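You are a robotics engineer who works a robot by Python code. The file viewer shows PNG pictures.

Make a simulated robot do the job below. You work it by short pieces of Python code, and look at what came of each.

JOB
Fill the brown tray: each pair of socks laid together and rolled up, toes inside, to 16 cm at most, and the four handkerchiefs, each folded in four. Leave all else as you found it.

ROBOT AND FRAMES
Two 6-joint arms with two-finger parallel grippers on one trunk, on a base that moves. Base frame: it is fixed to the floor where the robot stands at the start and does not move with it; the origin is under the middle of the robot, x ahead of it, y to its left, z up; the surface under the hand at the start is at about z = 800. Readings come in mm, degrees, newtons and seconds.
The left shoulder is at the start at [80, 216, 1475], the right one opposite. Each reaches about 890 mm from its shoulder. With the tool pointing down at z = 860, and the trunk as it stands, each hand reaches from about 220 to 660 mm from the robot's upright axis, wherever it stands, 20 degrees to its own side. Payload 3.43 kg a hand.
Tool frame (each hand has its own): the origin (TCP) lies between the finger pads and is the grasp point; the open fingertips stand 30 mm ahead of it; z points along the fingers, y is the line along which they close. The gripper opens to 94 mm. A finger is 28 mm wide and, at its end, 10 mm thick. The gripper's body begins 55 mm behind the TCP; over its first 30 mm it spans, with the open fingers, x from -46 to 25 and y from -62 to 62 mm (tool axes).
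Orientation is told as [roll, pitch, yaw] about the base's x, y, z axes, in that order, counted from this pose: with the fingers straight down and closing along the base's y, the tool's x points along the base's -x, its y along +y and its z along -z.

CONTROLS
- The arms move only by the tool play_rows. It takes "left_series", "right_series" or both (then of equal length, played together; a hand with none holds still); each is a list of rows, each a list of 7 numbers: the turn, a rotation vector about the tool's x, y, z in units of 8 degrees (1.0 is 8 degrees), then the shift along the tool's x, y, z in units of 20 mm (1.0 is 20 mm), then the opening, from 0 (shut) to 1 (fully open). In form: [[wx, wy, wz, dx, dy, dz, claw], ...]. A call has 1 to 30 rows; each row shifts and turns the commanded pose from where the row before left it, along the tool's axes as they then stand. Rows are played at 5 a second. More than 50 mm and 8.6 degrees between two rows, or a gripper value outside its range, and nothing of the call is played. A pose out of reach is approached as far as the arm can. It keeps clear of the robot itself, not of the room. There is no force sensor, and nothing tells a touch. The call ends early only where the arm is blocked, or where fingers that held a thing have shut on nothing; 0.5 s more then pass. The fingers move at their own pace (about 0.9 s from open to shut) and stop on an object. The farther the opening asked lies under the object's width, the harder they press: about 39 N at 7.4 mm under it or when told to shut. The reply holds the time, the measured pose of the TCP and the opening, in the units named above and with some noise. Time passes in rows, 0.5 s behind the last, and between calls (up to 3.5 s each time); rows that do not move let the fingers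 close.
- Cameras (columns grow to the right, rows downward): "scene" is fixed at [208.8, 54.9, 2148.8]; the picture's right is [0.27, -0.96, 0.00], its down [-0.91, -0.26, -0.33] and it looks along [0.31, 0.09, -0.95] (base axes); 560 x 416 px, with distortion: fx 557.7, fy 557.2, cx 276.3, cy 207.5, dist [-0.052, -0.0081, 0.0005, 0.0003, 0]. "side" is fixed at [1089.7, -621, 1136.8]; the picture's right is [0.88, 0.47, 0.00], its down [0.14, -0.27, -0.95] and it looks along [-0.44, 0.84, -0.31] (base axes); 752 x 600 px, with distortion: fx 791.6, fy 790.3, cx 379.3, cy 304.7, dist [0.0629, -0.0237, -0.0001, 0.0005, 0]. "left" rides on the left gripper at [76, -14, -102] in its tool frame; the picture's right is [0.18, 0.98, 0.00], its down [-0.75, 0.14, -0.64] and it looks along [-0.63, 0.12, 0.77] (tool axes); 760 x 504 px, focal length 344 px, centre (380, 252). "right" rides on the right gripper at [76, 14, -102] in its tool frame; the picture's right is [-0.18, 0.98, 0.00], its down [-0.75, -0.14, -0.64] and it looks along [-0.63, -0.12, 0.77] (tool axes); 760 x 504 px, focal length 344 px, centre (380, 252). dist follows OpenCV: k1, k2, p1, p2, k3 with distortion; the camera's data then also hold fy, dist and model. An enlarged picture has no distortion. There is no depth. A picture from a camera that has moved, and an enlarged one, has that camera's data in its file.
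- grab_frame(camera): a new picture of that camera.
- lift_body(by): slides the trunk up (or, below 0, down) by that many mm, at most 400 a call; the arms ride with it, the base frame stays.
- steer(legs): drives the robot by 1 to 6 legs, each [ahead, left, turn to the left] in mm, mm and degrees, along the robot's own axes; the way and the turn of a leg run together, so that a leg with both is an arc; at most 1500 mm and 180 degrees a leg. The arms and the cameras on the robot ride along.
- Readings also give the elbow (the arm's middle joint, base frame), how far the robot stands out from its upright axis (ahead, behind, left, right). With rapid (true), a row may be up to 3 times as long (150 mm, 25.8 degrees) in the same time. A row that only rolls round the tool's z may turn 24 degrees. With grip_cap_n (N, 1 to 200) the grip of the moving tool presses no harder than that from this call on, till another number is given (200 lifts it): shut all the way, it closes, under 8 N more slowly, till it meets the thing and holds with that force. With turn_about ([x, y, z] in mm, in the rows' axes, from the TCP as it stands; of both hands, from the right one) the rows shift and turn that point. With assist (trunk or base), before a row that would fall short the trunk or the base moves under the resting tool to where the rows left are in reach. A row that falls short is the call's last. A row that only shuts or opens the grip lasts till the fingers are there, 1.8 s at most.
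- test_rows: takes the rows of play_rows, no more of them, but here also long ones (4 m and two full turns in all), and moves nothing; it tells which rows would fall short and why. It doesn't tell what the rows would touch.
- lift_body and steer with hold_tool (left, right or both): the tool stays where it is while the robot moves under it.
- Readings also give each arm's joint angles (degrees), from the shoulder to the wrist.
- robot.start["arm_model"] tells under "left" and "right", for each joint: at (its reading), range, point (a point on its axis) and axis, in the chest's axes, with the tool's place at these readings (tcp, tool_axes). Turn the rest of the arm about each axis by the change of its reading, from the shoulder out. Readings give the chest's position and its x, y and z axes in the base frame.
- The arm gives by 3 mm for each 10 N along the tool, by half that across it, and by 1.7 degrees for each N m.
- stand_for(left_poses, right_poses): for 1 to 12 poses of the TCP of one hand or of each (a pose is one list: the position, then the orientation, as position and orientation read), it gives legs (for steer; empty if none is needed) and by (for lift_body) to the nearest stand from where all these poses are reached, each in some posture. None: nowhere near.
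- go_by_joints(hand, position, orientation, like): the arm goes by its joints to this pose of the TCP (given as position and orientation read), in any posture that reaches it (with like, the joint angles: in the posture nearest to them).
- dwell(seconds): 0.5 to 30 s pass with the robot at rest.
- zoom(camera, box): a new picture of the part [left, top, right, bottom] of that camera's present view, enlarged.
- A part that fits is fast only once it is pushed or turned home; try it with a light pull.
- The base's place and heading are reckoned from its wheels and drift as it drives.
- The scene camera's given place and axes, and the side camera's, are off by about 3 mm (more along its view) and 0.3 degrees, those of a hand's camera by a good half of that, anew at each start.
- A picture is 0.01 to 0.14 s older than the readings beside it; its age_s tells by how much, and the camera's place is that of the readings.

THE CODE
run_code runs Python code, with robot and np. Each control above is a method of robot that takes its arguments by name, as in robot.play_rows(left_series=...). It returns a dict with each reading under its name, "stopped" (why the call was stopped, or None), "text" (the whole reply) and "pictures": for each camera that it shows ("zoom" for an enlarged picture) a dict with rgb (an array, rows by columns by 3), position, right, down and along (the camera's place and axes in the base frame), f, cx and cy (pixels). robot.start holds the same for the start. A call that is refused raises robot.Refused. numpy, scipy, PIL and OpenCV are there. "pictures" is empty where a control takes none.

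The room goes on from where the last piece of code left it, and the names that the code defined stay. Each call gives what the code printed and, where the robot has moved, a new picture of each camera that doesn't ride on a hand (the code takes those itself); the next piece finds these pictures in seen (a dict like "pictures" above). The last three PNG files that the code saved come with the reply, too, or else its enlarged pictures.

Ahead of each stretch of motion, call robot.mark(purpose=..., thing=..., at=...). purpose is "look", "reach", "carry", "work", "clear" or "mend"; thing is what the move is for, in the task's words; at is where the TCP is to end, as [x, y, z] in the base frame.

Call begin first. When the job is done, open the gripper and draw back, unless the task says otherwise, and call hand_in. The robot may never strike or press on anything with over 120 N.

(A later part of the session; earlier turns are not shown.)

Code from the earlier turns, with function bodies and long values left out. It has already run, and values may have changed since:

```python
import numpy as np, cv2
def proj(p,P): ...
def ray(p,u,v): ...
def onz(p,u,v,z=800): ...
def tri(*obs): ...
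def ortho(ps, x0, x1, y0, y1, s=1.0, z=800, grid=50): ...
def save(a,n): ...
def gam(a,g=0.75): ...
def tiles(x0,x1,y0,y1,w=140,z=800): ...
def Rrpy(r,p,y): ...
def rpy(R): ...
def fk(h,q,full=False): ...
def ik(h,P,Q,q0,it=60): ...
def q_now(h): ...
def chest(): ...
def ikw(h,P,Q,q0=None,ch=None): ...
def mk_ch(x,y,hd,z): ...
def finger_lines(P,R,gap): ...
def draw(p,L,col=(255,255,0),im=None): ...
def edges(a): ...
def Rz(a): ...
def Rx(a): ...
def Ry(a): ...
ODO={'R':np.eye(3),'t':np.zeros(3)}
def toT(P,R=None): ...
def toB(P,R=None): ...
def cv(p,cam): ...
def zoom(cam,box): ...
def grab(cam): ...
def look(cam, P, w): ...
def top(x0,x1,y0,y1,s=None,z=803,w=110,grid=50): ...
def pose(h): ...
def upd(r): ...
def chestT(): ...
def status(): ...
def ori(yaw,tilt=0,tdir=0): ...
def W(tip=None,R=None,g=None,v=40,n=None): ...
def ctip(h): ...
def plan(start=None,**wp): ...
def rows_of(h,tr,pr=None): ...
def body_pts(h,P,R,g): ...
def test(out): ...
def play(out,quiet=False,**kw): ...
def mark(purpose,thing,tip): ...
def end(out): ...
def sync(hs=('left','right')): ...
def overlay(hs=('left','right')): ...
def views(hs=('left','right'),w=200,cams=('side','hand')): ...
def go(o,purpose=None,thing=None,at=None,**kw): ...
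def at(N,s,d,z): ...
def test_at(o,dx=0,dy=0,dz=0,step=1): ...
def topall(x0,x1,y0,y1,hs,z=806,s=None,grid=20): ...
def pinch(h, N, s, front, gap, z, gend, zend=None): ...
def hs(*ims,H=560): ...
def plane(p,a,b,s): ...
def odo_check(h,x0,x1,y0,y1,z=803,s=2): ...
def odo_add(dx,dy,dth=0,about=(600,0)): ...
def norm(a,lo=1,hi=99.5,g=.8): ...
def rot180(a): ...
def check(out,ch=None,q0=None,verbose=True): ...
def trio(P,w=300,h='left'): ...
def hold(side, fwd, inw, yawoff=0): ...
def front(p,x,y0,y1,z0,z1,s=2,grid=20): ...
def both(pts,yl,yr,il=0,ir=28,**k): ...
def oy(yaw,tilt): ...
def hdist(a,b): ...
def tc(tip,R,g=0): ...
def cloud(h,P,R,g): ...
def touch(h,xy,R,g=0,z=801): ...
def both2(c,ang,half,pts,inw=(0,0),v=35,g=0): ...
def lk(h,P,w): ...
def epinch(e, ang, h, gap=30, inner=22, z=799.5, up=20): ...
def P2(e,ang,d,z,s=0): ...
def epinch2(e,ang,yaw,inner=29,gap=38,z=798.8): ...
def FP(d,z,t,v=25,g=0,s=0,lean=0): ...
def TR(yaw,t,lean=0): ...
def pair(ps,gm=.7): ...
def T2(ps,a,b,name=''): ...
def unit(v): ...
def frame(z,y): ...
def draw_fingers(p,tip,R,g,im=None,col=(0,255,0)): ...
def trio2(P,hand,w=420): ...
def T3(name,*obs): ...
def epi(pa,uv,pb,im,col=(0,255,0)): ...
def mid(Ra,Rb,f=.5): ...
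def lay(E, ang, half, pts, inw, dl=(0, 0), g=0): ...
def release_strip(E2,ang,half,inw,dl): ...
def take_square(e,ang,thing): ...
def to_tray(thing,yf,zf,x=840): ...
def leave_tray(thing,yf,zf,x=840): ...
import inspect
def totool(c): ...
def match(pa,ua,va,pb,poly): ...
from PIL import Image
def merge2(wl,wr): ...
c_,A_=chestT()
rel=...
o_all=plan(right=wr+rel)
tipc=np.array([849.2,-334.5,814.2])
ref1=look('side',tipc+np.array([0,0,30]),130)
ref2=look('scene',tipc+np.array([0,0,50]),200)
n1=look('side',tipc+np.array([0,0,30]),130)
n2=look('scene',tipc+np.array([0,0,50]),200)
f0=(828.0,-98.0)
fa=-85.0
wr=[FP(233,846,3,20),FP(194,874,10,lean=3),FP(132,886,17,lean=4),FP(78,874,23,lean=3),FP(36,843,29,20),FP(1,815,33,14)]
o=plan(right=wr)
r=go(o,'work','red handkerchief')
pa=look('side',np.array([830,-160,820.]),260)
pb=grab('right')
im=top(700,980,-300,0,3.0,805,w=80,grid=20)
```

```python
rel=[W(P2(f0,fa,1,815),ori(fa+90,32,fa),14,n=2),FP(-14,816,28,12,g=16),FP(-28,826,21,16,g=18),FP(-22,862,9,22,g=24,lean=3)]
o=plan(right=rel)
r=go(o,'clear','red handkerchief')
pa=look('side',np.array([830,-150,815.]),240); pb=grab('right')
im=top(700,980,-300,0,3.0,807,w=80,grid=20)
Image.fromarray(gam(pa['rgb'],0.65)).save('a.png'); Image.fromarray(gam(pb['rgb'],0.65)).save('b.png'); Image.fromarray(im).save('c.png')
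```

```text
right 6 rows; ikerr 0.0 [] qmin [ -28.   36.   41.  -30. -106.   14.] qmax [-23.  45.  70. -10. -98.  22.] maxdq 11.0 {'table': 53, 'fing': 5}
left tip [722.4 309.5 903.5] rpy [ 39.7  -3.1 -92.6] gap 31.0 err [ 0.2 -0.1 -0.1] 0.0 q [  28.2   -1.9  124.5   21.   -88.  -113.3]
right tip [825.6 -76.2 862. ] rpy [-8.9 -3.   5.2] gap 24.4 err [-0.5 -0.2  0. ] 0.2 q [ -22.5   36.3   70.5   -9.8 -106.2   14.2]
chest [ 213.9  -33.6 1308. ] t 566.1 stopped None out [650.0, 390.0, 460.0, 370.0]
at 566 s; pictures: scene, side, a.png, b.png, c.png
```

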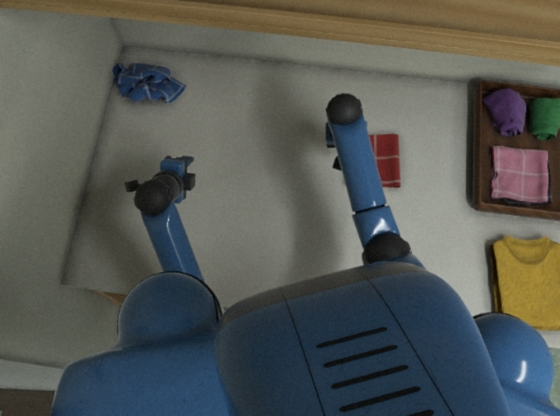

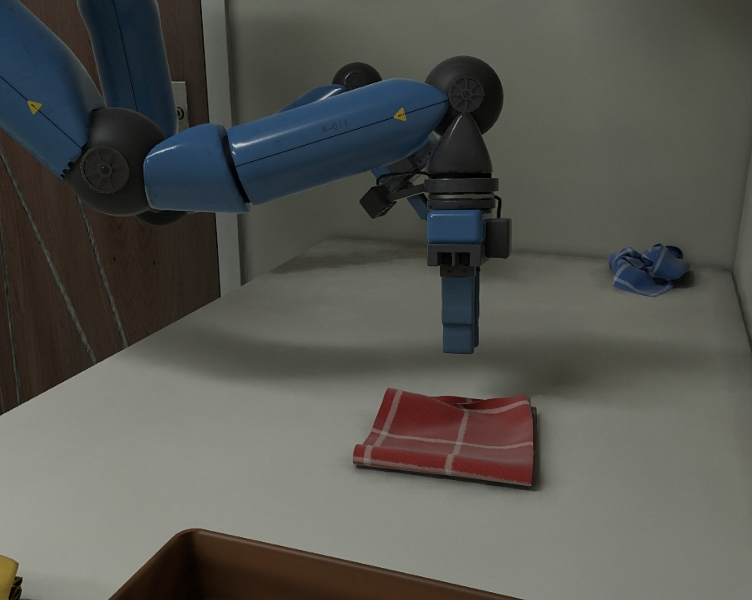

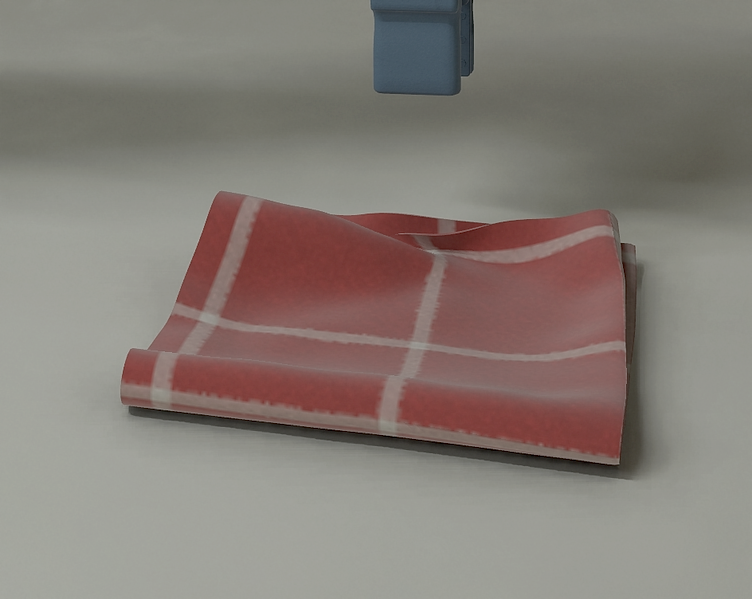

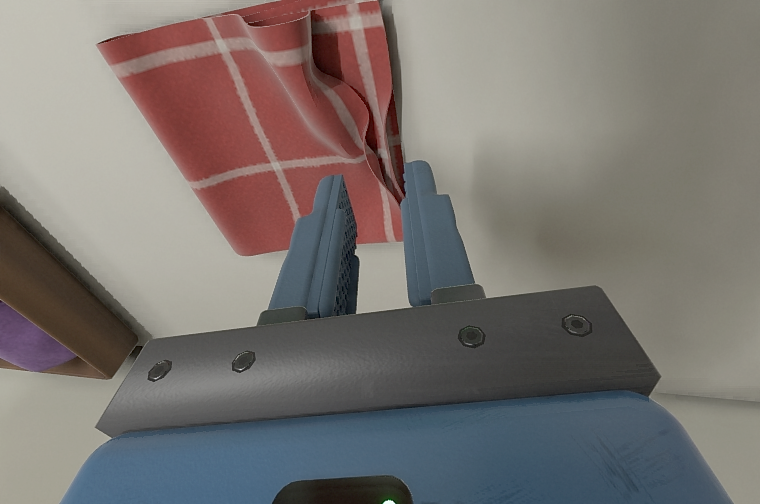

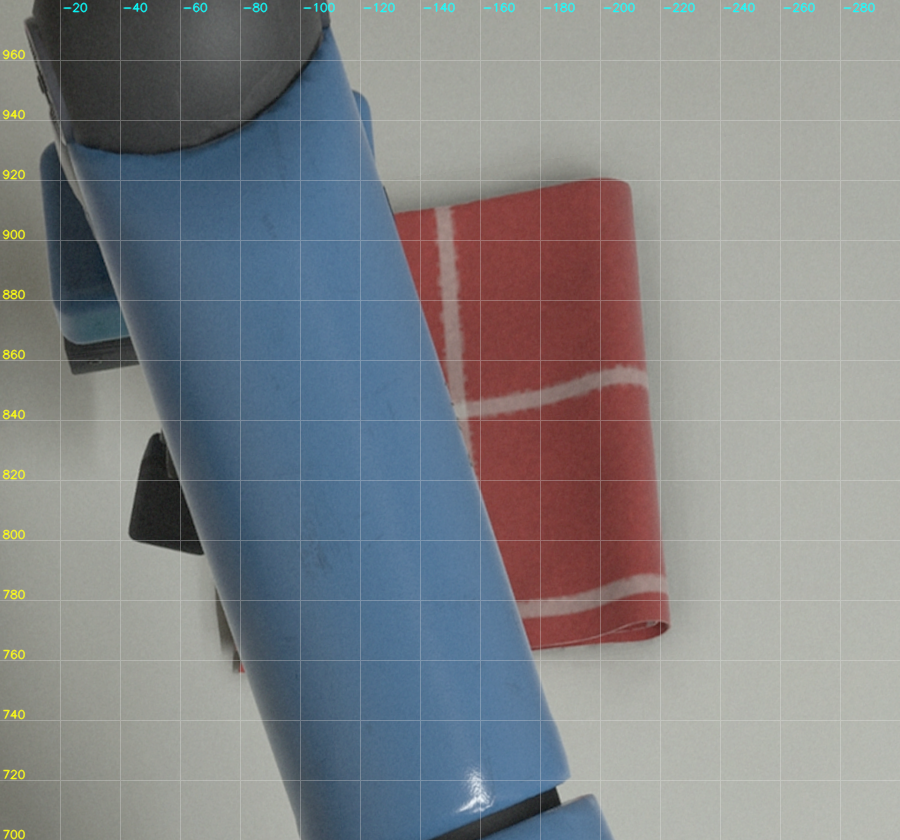

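```python
pb=zoom('right',[190,0,430,170]); Image.fromarray(gam(pb['rgb'],0.65)).save('b.png')
pl=grab('left'); print(proj(pl,np.array([790,-110,815.])))
pc=look('left',np.array([810,-110,815.]),220); Image.fromarray(gam(pc['rgb'],0.65)).save('c.png')
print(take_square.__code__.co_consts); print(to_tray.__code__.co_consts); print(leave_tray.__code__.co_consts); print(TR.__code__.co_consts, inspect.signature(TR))
```

```text
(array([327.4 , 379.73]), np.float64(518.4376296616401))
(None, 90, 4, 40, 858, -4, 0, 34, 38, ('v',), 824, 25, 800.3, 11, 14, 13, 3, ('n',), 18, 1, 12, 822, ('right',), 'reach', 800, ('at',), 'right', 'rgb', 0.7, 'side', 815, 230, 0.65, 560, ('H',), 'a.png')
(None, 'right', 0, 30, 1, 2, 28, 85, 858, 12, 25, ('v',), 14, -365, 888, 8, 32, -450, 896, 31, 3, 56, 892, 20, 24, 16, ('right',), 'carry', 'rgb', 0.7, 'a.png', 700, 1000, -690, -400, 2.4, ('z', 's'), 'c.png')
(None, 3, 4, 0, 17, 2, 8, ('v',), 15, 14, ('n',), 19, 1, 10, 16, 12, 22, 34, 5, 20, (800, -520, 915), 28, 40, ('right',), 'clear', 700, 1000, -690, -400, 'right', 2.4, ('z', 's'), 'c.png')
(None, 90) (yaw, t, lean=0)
at 566 s; pictures: b.png, c.png
```

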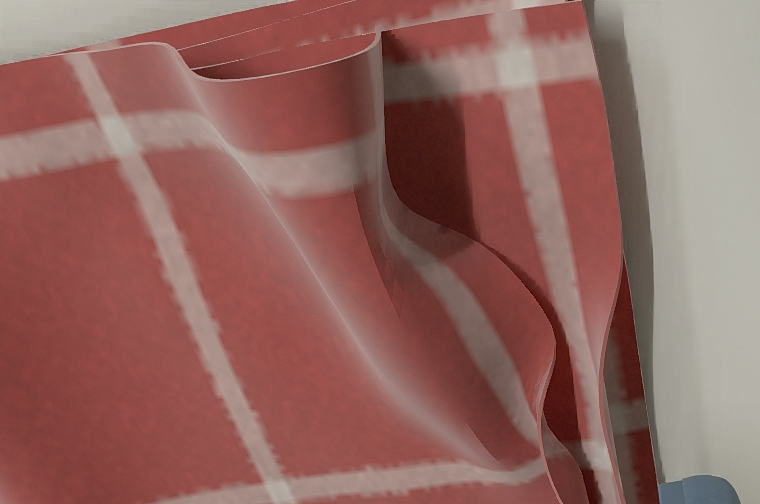

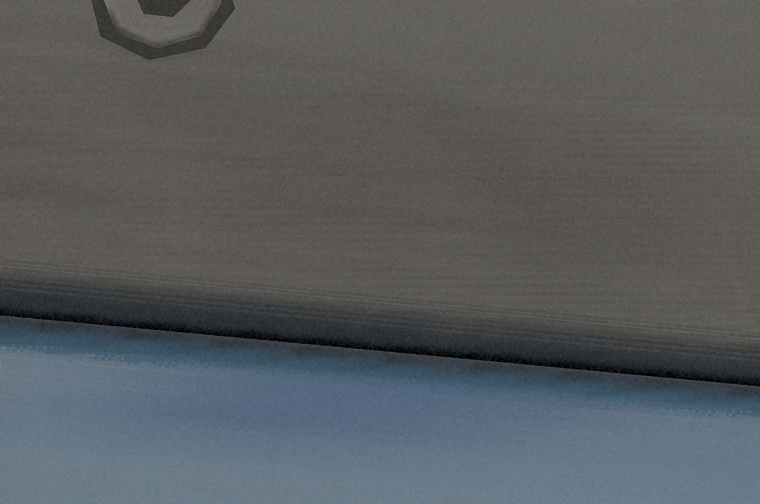

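```python
class Stop(Exception): pass
def peek(fn,*a,**k):
    global plan
    keep=plan; got={}
    def fake(start=None,**wp):
        got.update(wp); raise Stop()
    plan=fake
    try: fn(*a,**k)
    except Stop: pass
    finally: plan=keep
    for h,ws in got.items():
        for w in ws:
            print(h,None if w['tip'] is None else np.round(np.array(w['tip'],float),1), None if w['R'] is None else (np.round(w['R'][:,2],2),np.round(w['R'][:,1],2)),w['g'],w['v'],w['n'])
    return got
g1=peek(take_square,(843,-216),95,'x'); print()
g2=peek(to_tray,'x',-580,833); print()
g3=peek(leave_tray,'x',-580,833)
im=top(720,1110,-700,-400,2.4,820,w=80,grid=20); Image.fromarray(im).save('c.png')
```

```text
right [ 839.5 -176.2  858. ] (array([ 0.07,  0.01, -1.  ]), array([-0.09,  1.  , -0.  ])) 34 38 None
right [ 842.7 -212.   824. ] (array([-0.01,  0.07, -1.  ]), array([-0.09,  0.99,  0.07])) 34 25 None
right [ 842.7 -212.   800.3] (array([-0.01,  0.07, -1.  ]), array([-0.09,  0.99,  0.07])) 34 11 None
right [ 841.8 -202.1  800.3] (array([-0.01,  0.07, -1.  ]), array([-0.09,  0.99,  0.07])) 13 40 3
right [ 841.4 -198.1  800.3] (array([-0.01,  0.07, -1.  ]), array([-0.09,  0.99,  0.07])) 0 40 1
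right None None 0 40 1
right [ 842. -204.  822.] (array([-0.03,  0.31, -0.95]), array([-0.07,  0.95,  0.31])) 0 14 None

right [ 854.1 -161.1  858. ] (array([-0.1 ,  0.49, -0.87]), array([-0.18,  0.85,  0.5 ])) 0 25 None
right [ 826. -365.  888.] (array([-0.04,  0.52, -0.85]), array([-0.14,  0.84,  0.53])) 0 30 None
right [ 838. -450.  896.] (array([ 0.03,  0.51, -0.86]), array([-0.06,  0.86,  0.51])) 0 30 None
right [ 840. -524.  892.] (array([ 0.03,  0.47, -0.88]), array([-0.02,  0.88,  0.47])) 0 25 None
right [ 840. -560.  858.] (array([ 0.03,  0.41, -0.91]), array([-0.01,  0.91,  0.41])) 0 20 None
right [ 840. -580.  833.] (array([ 0.03,  0.34, -0.94]), array([-0.01,  0.94,  0.34])) 0 16 None

right [ 840. -583.  829.] (array([ 0.03,  0.29, -0.96]), array([-0.01,  0.96,  0.29])) 0 8 None
right [ 840. -584.  829.] (array([ 0.03,  0.26, -0.97]), array([-0.01,  0.97,  0.26])) 14 40 2
right [ 840. -599.  834.] (array([ 0.03,  0.17, -0.98]), array([-0.01,  0.98,  0.17])) 16 12 None
right [ 837. -602.  867.] (array([ 0.09,  0.09, -0.99]), array([-0.01,  1.  ,  0.09])) 20 22 None
right [ 800. -520.  915.] (array([ 0.29,  0.  , -0.96]), array([-0.2 ,  0.98, -0.06])) 28 40 None
at 566 s; pictures: c.png
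```

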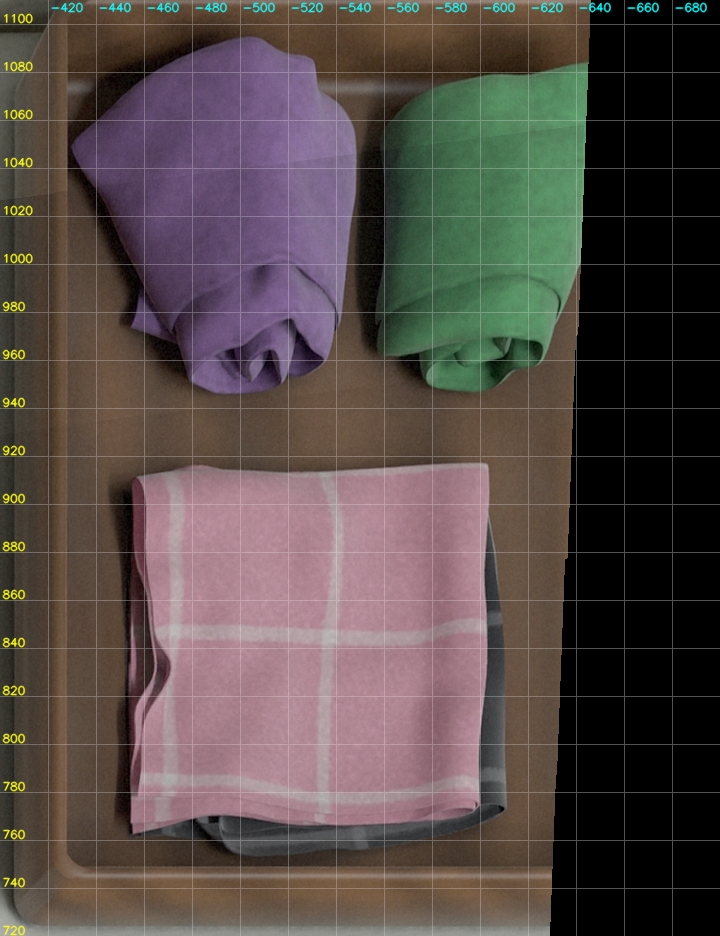

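```python
take_square((841,-215),94.6,'red handkerchief')
```

```text
right 14 rows; ikerr 0.0 [] qmin [ -17.   32.   64.   -7. -106.   -3.] qmax [  2.  34.  77.  18. -98.  10.] maxdq 8.0 {'table': 78, 'fing': -1}
left tip [722.3 309.7 903.6] rpy [ 39.7  -3.1 -92.6] gap 31.0 err [0. 0. 0.] 0.0 q [  28.2   -1.9  124.5   21.   -88.  -113.3]
right tip [ 839.9 -203.   822. ] rpy [17.9  0.1  3.6] gap 2.3 err [-0.3  0.1 -0. ] 0.2 q [   2.    34.3   65.3   18.2 -101.1   -2.9]
chest [ 213.8  -33.5 1308. ] t 569.7 stopped None out [680.0, 390.0, 460.0, 370.0]
at 570 s; pictures: scene, side, a.png
```

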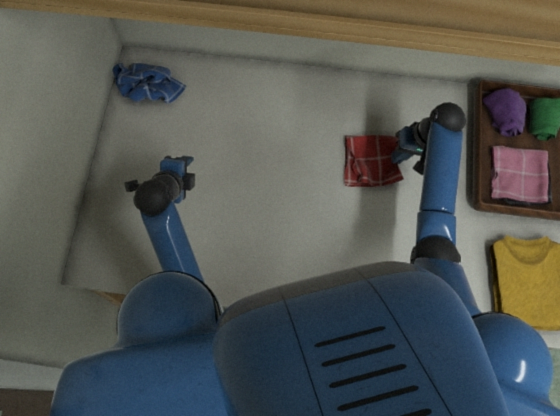

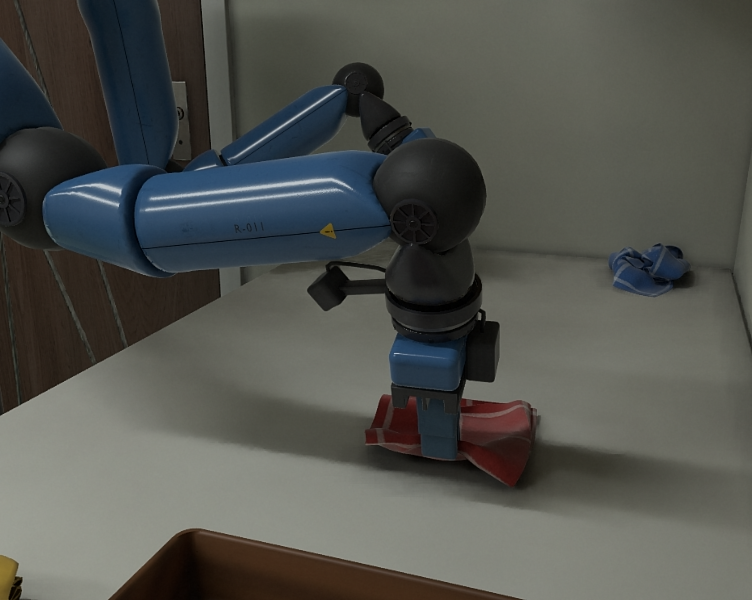

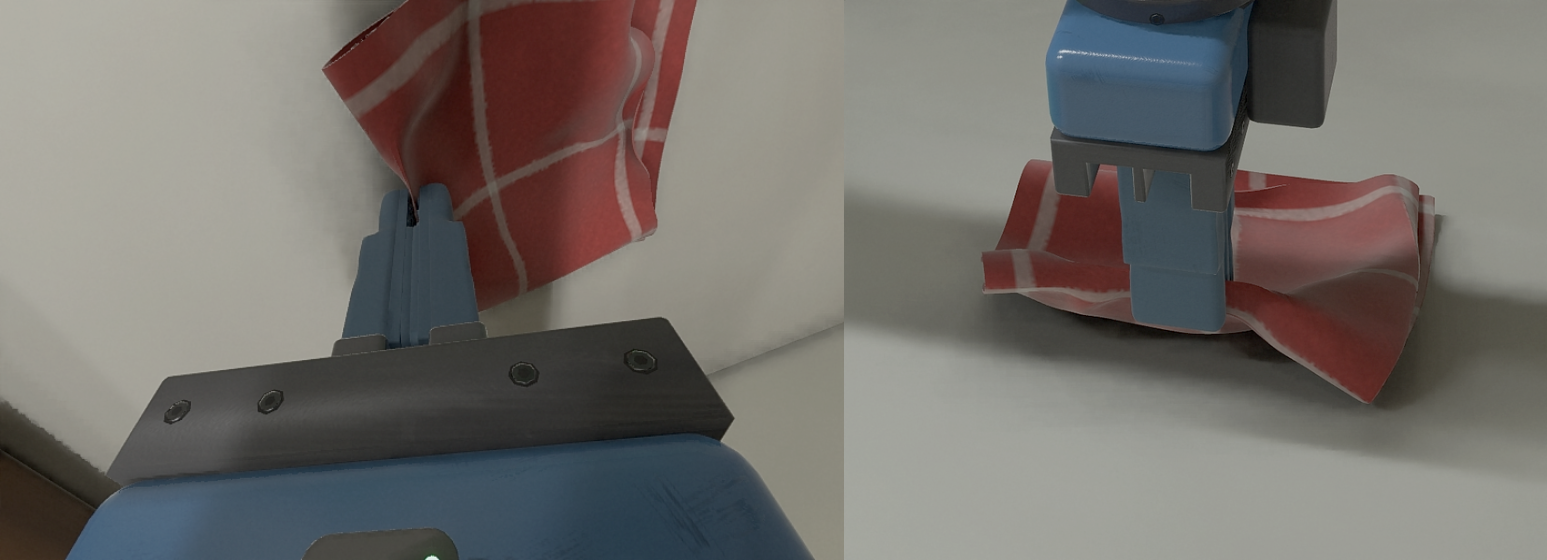

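```python
Rc=[w['R'] for w in g2['right']]
o=plan(right=[W((836,-228,868),TR(4,26,0),0,v=25),W((830,-275,938),TR(4,24,0),0,v=25)])
r=go(o,'carry','red handkerchief',np.array([840,-580,833.]))
pa=look('side',np.array([830,-250,870.]),260); pb=grab('right'); pc=look('scene',np.array([830,-240,870.]),260)
Image.fromarray(gam(pa['rgb'],0.65)).save('a.png'); Image.fromarray(gam(pb['rgb'],0.65)).save('b.png'); Image.fromarray(gam(pc['rgb'],0.65)).save('c.png')
```

```text
right 6 rows; ikerr 24.8 [4, 5] qmin [   5.   35.   67.   22. -115.   -4.] qmax [  12.   39.   77.   27. -104.   -4.] maxdq 4.0 {'table': 98, 'fing': 38}
NOT PLAYED: right hand would fall short: row 5, 6 (row 5: joint 5 at its end (1 is at the shoulder); short by 13.0 mm and 0.0 degrees; the last pose is in reach with the trunk moved by 50.0 mm; with assist the robot looks for a place from which the rows are in reach)
Traceback (most recent call last):
  File "code234", line 3, in <module>
    r=go(o,'carry','red handkerchief',np.array([840,-580,833.]))
  File "code13", line 7, in go
    print('NOT PLAYED:',r['text'][:900]);raise RuntimeError('test')
                                         ^^^^^^^^^^^^^^^^^^^^^^^^^^
RuntimeError: test
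at 570 s; pictures: scene, side
```

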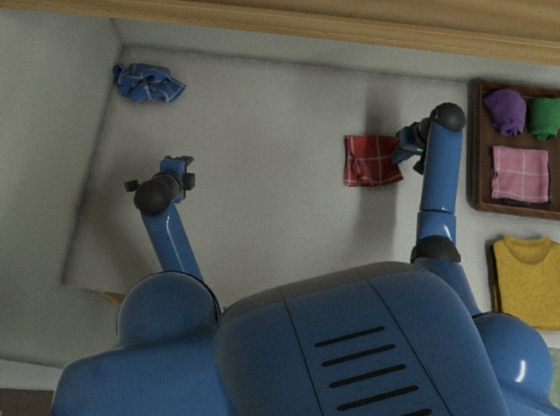

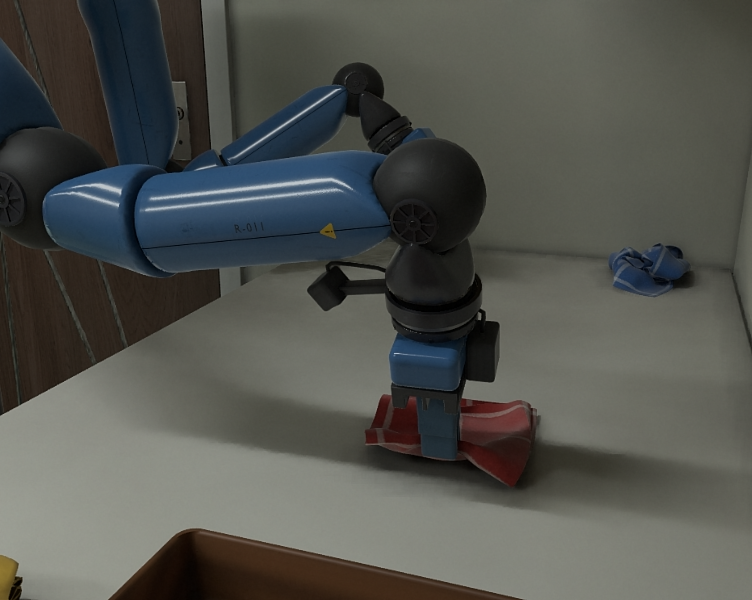

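```python
o=plan(right=[W((836,-228,868),TR(4,26,2),0,v=25),W((832,-280,936),TR(4,24,7),0,v=25)])
check(o)
r=go(o,'carry','red handkerchief',np.array([840,-580,833.]))
pa=look('side',np.array([830,-250,870.]),260); pb=grab('right'); pc=look('scene',np.array([830,-240,870.]),260)
Image.fromarray(gam(pa['rgb'],0.65)).save('a.png'); Image.fromarray(gam(pb['rgb'],0.65)).save('b.png'); Image.fromarray(gam(pc['rgb'],0.65)).save('c.png')
```

```text
right 6 rows; ikerr 6.0 [5] qmin [   5.   34.   68.   22. -115.   -6.] qmax [  13.   35.   83.   28. -104.   -4.] maxdq 4.0 {'table': 98, 'fing': 38}
right 6 rows; ikerr 6.0 [5] qmin [   5.   34.   68.   22. -115.   -6.] qmax [  13.   35.   83.   28. -104.   -4.] maxdq 4.0 {'table': 98, 'fing': 38}
NOT PLAYED: right hand would fall short: row 6 (row 6: joint 5 at its end (1 is at the shoulder); short by 10.0 mm and 0.0 degrees; the last pose is in reach with the trunk moved by 50.0 mm; with assist the robot looks for a place from which the rows are in reach)
Traceback (most recent call last):
  File "code235", line 3, in <module>
    r=go(o,'carry','red handkerchief',np.array([840,-580,833.]))
  File "code13", line 7, in go
    print('NOT PLAYED:',r['text'][:900]);raise RuntimeError('test')
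                                         ^^^^^^^^^^^^^^^^^^^^^^^^^^
RuntimeError: test
at 570 s; pictures: scene, side
```

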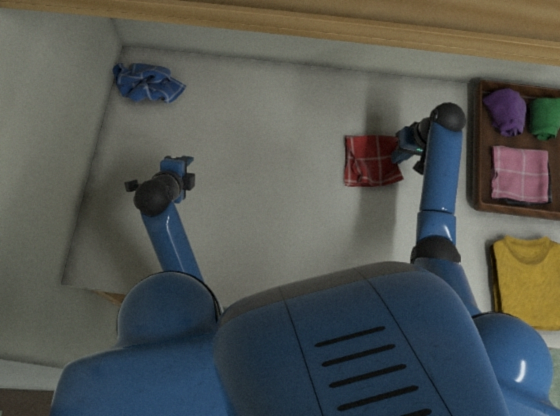

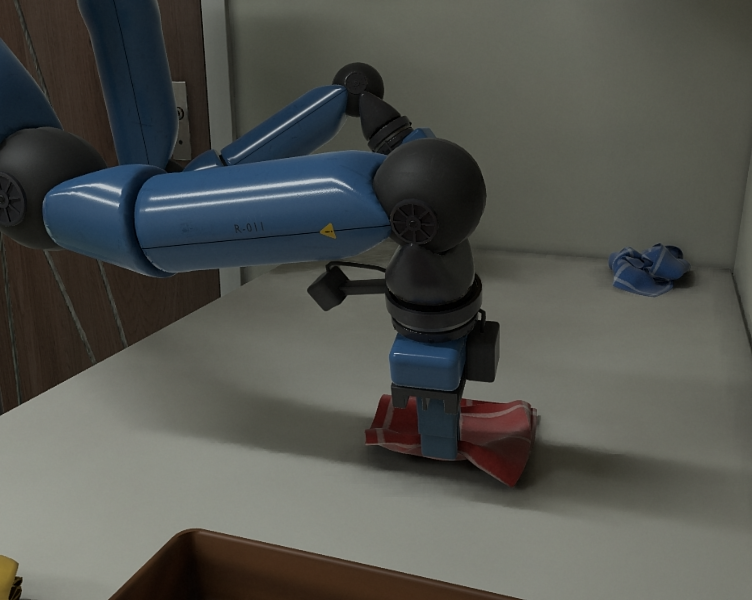

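```python
for ln,z_,x_ in [(10,932,832),(12,936,832),(10,936,850),(9,930,850)]:
    o=plan(right=[W((838,-215,868),TR(4,26,3),0,v=25),W((x_,-230,z_),TR(4,24,ln),0,v=25)])
    print(ln,z_,x_); check(o); print(test_at(o))
c_,A_=chestT()
o=plan(right=[W((838,-215,868),TR(4,26,3),0,v=25),W((850,-230,930),TR(4,24,9),0,v=25),W((840,-400,915),TR(3,28,6),0,v=30)]+g2['right'][2:]+g3['right'])
check(o); check(o,ch=(c_+np.array([0,-110,0]),A_))
```

```text
10 932 832
right 5 rows; ikerr 0.0 [] qmin [   4.   32.   69.   22. -113.   -4.] qmax [   8.   34.   88.   27. -104.   -2.] maxdq 6.0 {'table': 99, 'fing': 39}
every row is in reach
12 936 832
right 5 rows; ikerr 0.0 [] qmin [   4.   31.   69.   23. -112.   -4.] qmax [   8.   34.   90.   27. -104.   -3.] maxdq 6.0 {'table': 99, 'fing': 40}
every row is in reach
10 936 850
right 5 rows; ikerr 0.0 [] qmin [   4.   33.   69.   23. -111.   -4.] qmax [   8.   35.   84.   27. -104.   -3.] maxdq 5.0 {'fing': 40}
every row is in reach
9 930 850
right 5 rows; ikerr 0.0 [] qmin [   4.   33.   69.   22. -111.   -4.] qmax [   8.   35.   82.   27. -104.   -3.] maxdq 4.0 {'table': 99, 'fing': 39}
every row is in reach
right 28 rows; ikerr 821.0 [13, 14, 15, 16, 17, 18, 19, 20, 21, 22, 23, 24, 25, 26, 27] qmin [   4.   34.    2.    8. -115. -172.] qmax [ 37.  87.  82. 164. -78.  -2.] maxdq 156.0 {'table': 90, 'fing': 24, 'shelf': 7, 'tray': 41}
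right 28 rows; ikerr 0.0 [] qmin [  -7.   24.   37.    6. -113.  -29.] qmax [ 28.  50.  99.  32. -95.   8.] maxdq 13.0 {'table': 90, 'fing': 24, 'tray': 41}
at 570 s; pictures: scene, side
```

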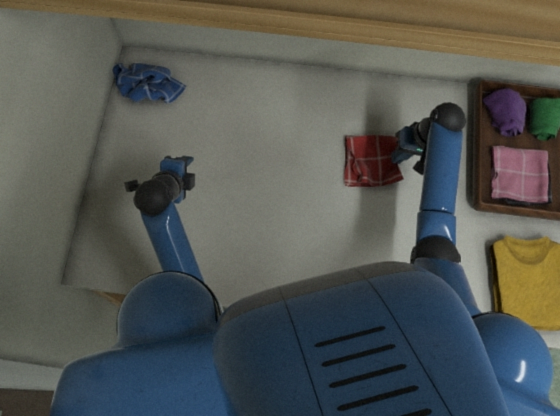

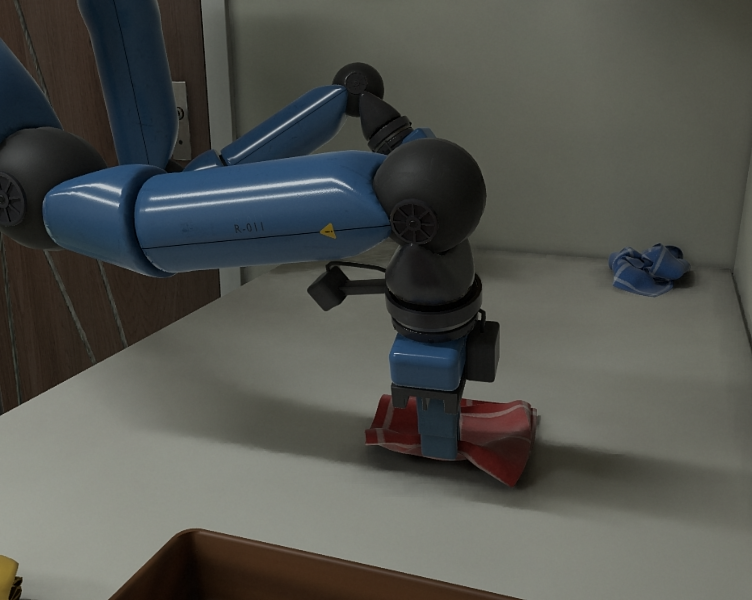

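```python
o=plan(right=[W((840,-213,868),TR(4,26,3),0,v=25),W((848,-226,936),TR(4,24,10),0,v=25)])
r=go(o,'carry','red handkerchief',np.array([840,-580,833.]))
pa=look('side',np.array([845,-210,870.]),260); pb=grab('right'); pc=look('scene',np.array([845,-200,870.]),260)
Image.fromarray(gam(pa['rgb'],0.65)).save('a.png'); Image.fromarray(gam(pb['rgb'],0.65)).save('b.png'); Image.fromarray(gam(pc['rgb'],0.65)).save('c.png')
```

```text
right 5 rows; ikerr 0.0 [] qmin [   4.   33.   69.   23. -112.   -4.] qmax [   7.   34.   84.   27. -104.   -2.] maxdq 5.0 {'fing': 40}
left tip [722.2 309.2 903.8] rpy [ 39.7  -3.1 -92.6] gap 31.0 err [-0.1 -0.5  0.2] 0.0 q [  28.2   -1.9  124.5   21.   -88.  -113.3]
right tip [ 847.4 -227.4  936.5] rpy [ 23.3 -10.    4.1] gap 2.3 err [-0.6 -1.4  0.5] 0.0 q [   7.3   34.1   84.6   26.9 -111.7   -2.3]
chest [ 213.6  -34.  1308. ] t 571.3 stopped None out [670.0, 390.0, 460.0, 370.0]
at 572 s; pictures: scene, side, a.png, b.png, c.png
```

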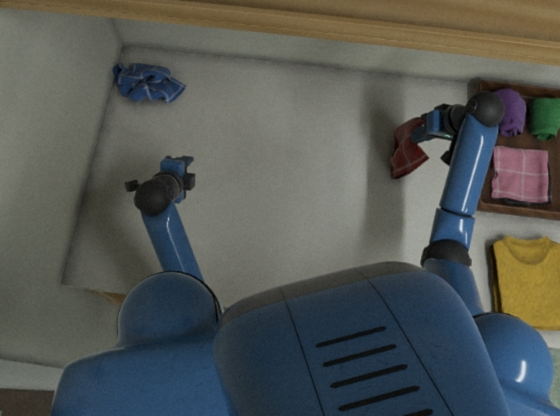

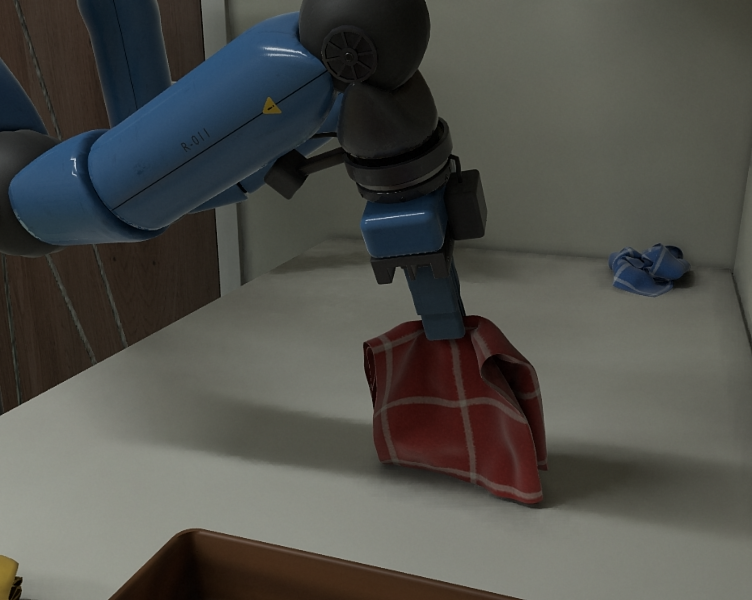

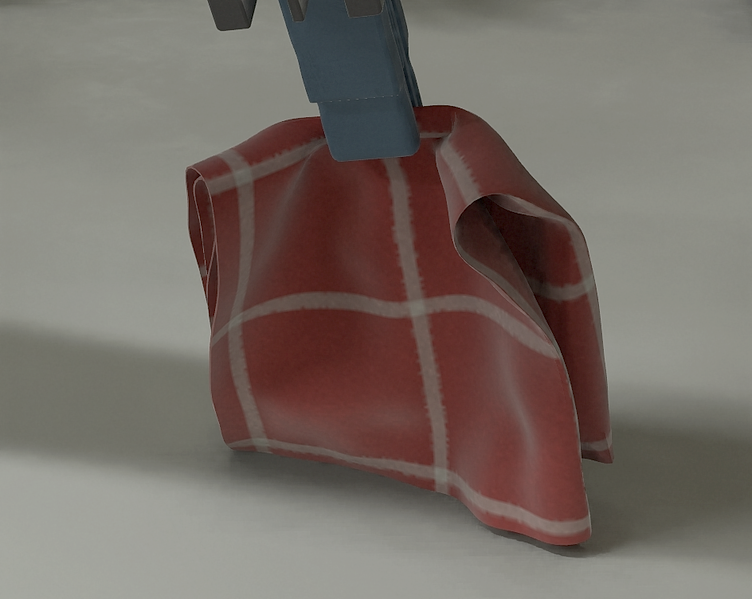

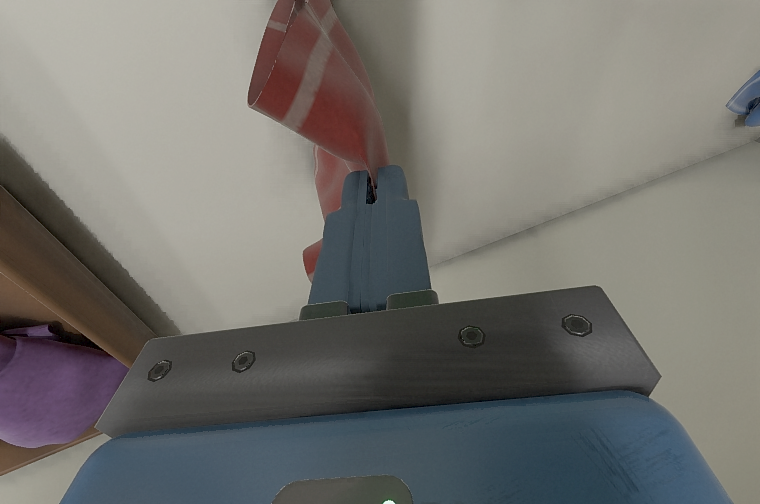

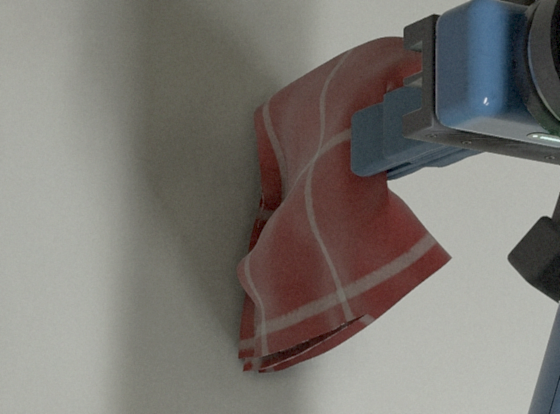

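```python
mark('carry','red handkerchief',np.array([840,-580,833.]))
r=robot.steer(legs=[[0.5,-110,0]]); upd(r); sync(); odo_add(0.6,-1.4); status()
o=plan(right=[W((842,-400,914),TR(3,29,6),0,v=28),W((839,-455,900),TR(2,31,3),0,v=28),W((840,-524,895),TR(1,28,2),0,v=24),W((840,-560,861),TR(0,24,2),0,v=20),W((840,-580,835),TR(0,20,2),0,v=16)])
for w in g2['right'][2:]: print(np.round(w['R'][:,2],2),np.round(w['R'][:,1],2))
print(np.round(TR(2,31,3)[:,1:].T,2),np.round(TR(0,20,2)[:,1:].T,2))
check(o)
```

```text
left tip [722.1 197.3 903.7] rpy [ 39.7  -3.1 -92.7] gap 31.0 err [0. 0. 0.] 0.0 q [  28.2   -1.9  124.5   21.   -88.  -113.3]
right tip [ 847.2 -339.1  935.8] rpy [ 23.3 -10.    4. ] gap 2.3 err [0. 0. 0.] 0.0 q [   7.2   34.2   84.4   26.9 -111.5   -2.4]
chest [ 213.1 -145.2 1308. ] t 573.8 stopped None out [670.0, 390.0, 460.0, 380.0]
[ 0.03  0.51 -0.86] [-0.06  0.86  0.51]
[ 0.03  0.47 -0.88] [-0.02  0.88  0.47]
[ 0.03  0.41 -0.91] [-0.01  0.91  0.41]
[ 0.03  0.34 -0.94] [-0.01  0.94  0.34]
[[-0.06  0.86  0.51]
 [ 0.03  0.51 -0.86]] [[-0.01  0.94  0.34]
 [ 0.03  0.34 -0.94]]
right 12 rows; ikerr 0.0 [] qmin [  11.   35.   37.   18. -112.  -29.] qmax [ 28.  50.  81.  32. -96.  -5.] maxdq 5.0 {'table': 92, 'fing': 31, 'tray': 43}
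at 574 s; pictures: scene, side
```

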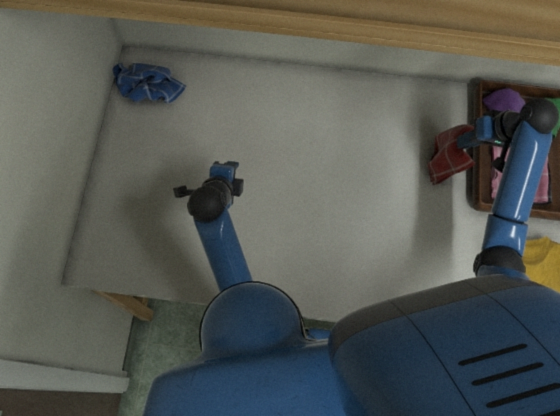

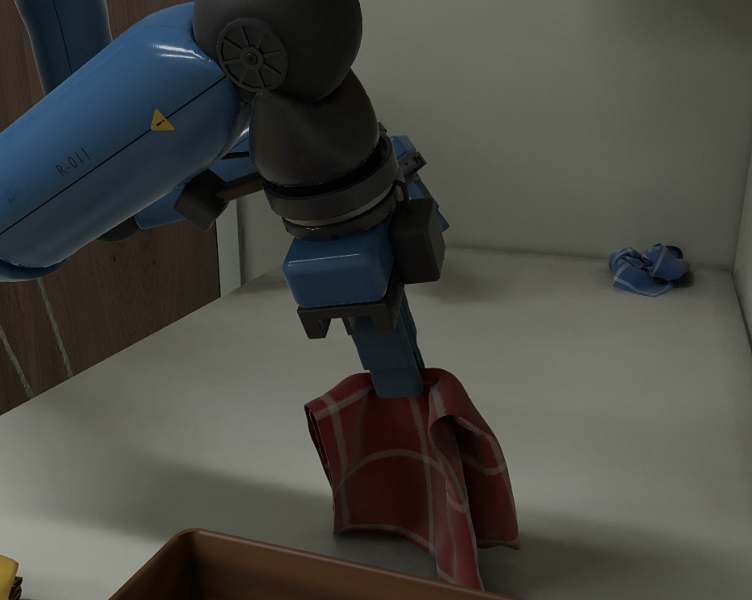

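```python
pa=look('side',np.array([850,-340,865.]),230); pb=grab('right'); pc=look('scene',np.array([845,-330,870.]),260); pl=look('left',np.array([845,-330,870.]),300)
Image.fromarray(gam(pa['rgb'],0.6)).save('a.png'); Image.fromarray(gam(pb['rgb'],0.65)).save('b.png'); Image.fromarray(gam(pc['rgb'],0.65)).save('c.png')
```

```text
at 574 s; pictures: a.png, b.png, c.png
```

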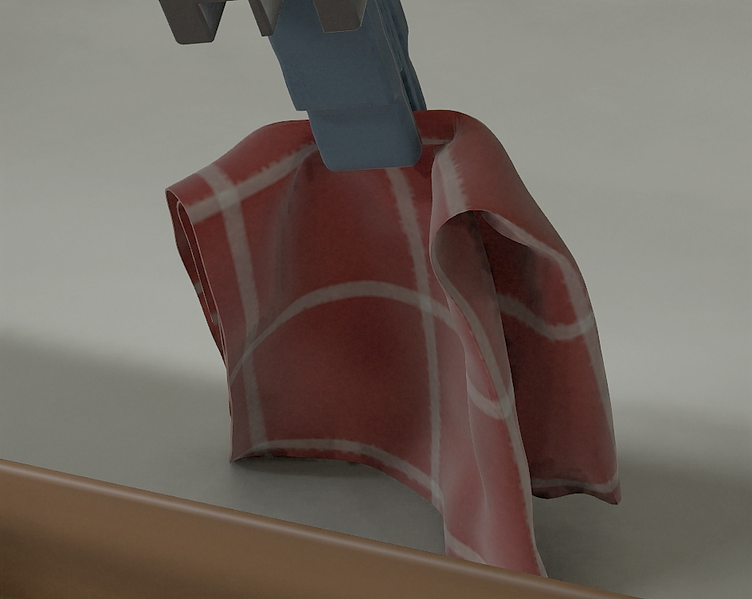

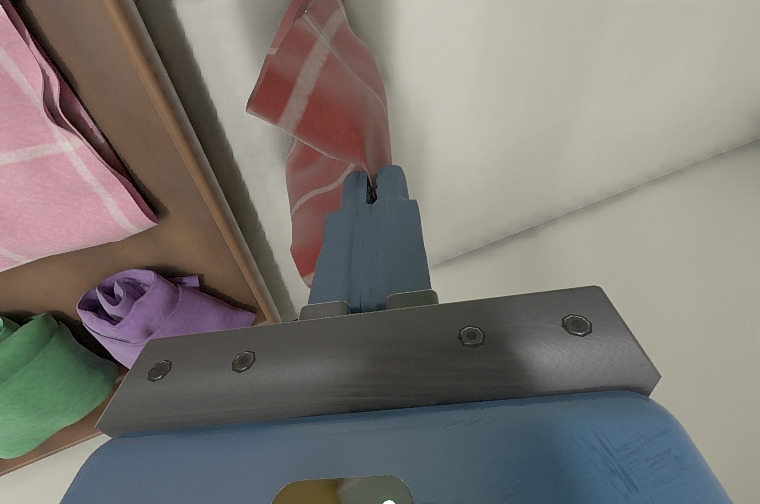

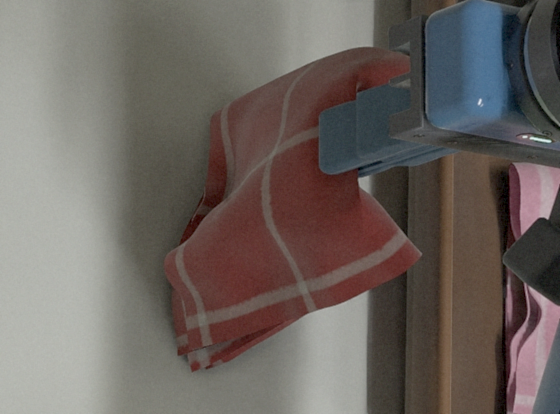

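```python
pb2=zoom('right',[230,80,410,310]); Image.fromarray(gam(pb2['rgb'],0.6)).save('b.png')
edge=[(285,150),(287,180),(291,213),(292,250),(303,285),(308,288)]
for uv in [(432,250),(470,320),(512,408),(530,490),(545,575)]:
    b=match(pa,*uv,pb,edge); print(uv,round(b[0],2),np.round(b[1],1),np.round(b[2]))
for uv in [(232,460),(380,470),(437,505),(620,503)]:
    print(uv,np.round(onz(pa,*uv,803),1))
print(np.round(onz(pb,305,287,803),1))
```

```text
(432, 250) 0.12 [ 878.7 -383.7  928.5] [297. 264.]
(470, 320) 0.05 [ 889.4 -383.   909.2] [293. 253.]
(512, 408) 0.19 [ 900.9 -379.4  882.6] [292. 235.]
(530, 490) 0.1 [ 905.7 -373.8  854. ] [291. 211.]
(545, 575) 0.23 [ 910.2 -369.2  823.8] [288. 191.]
(232, 460) [ 792.  -317.6  803. ]
(380, 470) [ 841.1 -306.6  803. ]
(437, 505) [ 864.4 -319.   803. ]
(620, 503) [ 920.4 -298.4  803. ]
[1049.6 -380.5  803. ]
at 574 s; pictures: b.png
```

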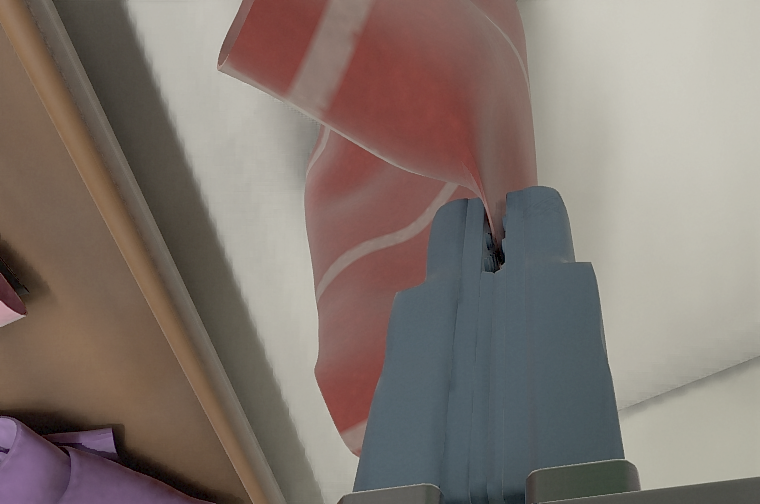

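```python
o=plan(right=[W((842,-400,912),TR(3,29,6),0,v=24),W((839,-455,898),TR(2,31,3),0,v=24),W((840,-505,894),TR(1,29,2),0,v=24)])
r=go(o,'carry','red handkerchief',np.array([840,-580,835.]))
pa=look('side',np.array([845,-470,865.]),230); pb=grab('right'); pc=look('scene',np.array([845,-470,870.]),260)
Image.fromarray(gam(pa['rgb'],0.6)).save('a.png'); Image.fromarray(gam(pb['rgb'],0.65)).save('b.png'); Image.fromarray(gam(pc['rgb'],0.65)).save('c.png')
```

```text
right 8 rows; ikerr 0.0 [] qmin [  10.   35.   55.   28. -112.  -19.] qmax [  25.   45.   81.   32. -110.   -4.] maxdq 4.0 {'fing': 88, 'tray': 50}
left tip [722.1 197.5 903.7] rpy [ 39.7  -3.1 -92.7] gap 31.0 err [-0.1  0.2  0. ] 0.0 q [  28.2   -1.9  124.5   21.   -88.  -113.3]
right tip [ 839.9 -504.8  894.1] rpy [29.  -1.9  1.3] gap 2.6 err [0.1 0.2 0.1] 0.3 q [  24.6   45.3   54.9   28.4 -110.1  -19.4]
chest [ 213.2 -145.  1308. ] t 576.4 stopped None out [680.0, 390.0, 460.0, 530.0]
at 577 s; pictures: scene, side, a.png, b.png, c.png
```

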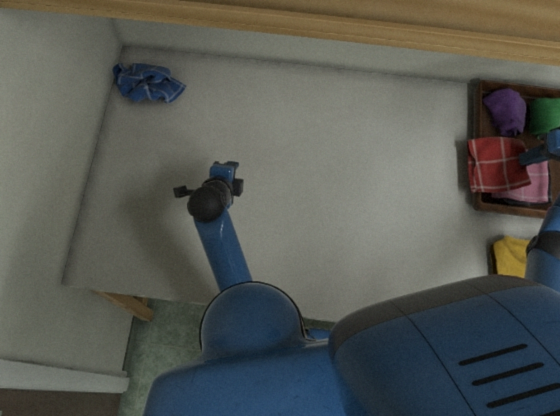

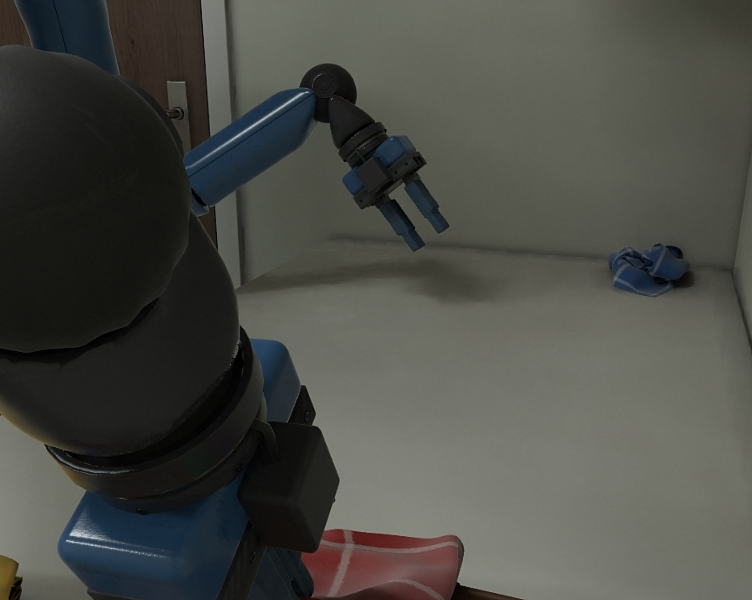

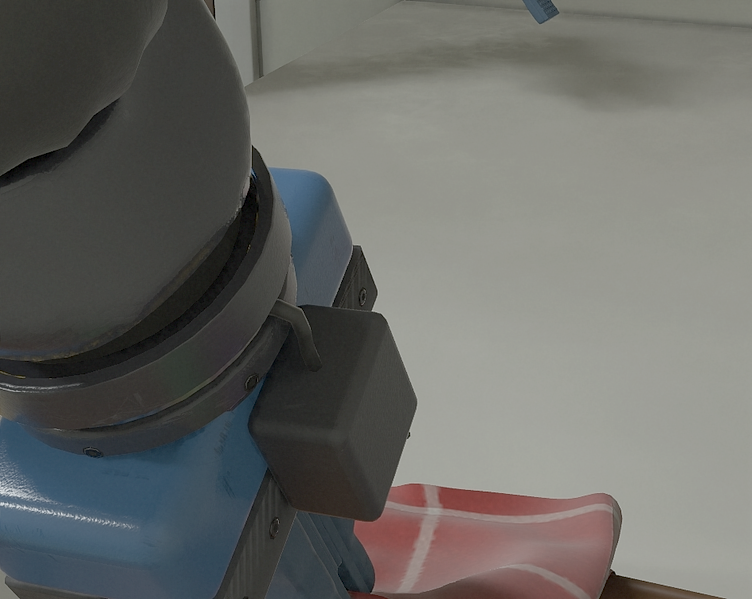

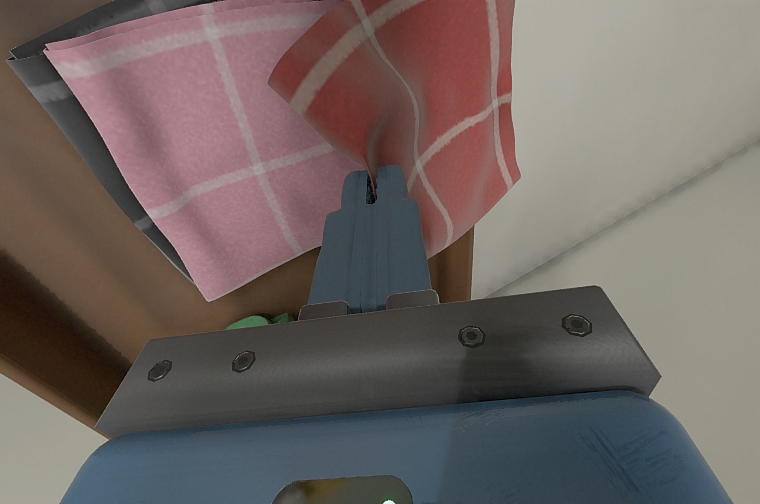

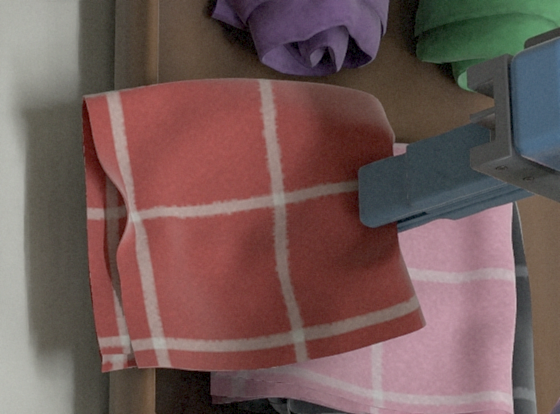

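```python
o=plan(right=[W((840,-530,889),TR(1,28,2),0,v=24),W((840,-562,861),TR(0,24,2),0,v=20),W((840,-580,836),TR(0,20,2),0,v=16)])
r=go(o,'carry','red handkerchief',np.array([840,-580,836.]))
pb=grab('right'); Image.fromarray(gam(pb['rgb'],0.65)).save('b.png')
im=top(720,1000,-690,-400,2.6,825,w=80,grid=20); Image.fromarray(im).save('c.png')
```

```text
right 6 rows; ikerr 0.0 [] qmin [  26.   47.   37.   18. -109.  -29.] qmax [ 28.  50.  51.  27. -96. -22.] maxdq 3.0 {'table': 93, 'fing': 32, 'tray': 44}
left tip [722.1 197.4 903.8] rpy [ 39.7  -3.1 -92.7] gap 31.0 err [-0.1  0.1  0.1] 0.0 q [  28.2   -1.9  124.5   21.   -88.  -113.3]
right tip [ 840.  -580.   835.7] rpy [20.2 -2.2  0. ] gap 2.3 err [-0.1 -0.1 -0.4] 0.3 q [ 28.3  50.3  37.7  18.7 -95.9 -28.7]
chest [ 213.1 -145.2 1308. ] t 578.6 stopped None out [680.0, 390.0, 460.0, 570.0]
at 579 s; pictures: scene, side, b.png, c.png
```

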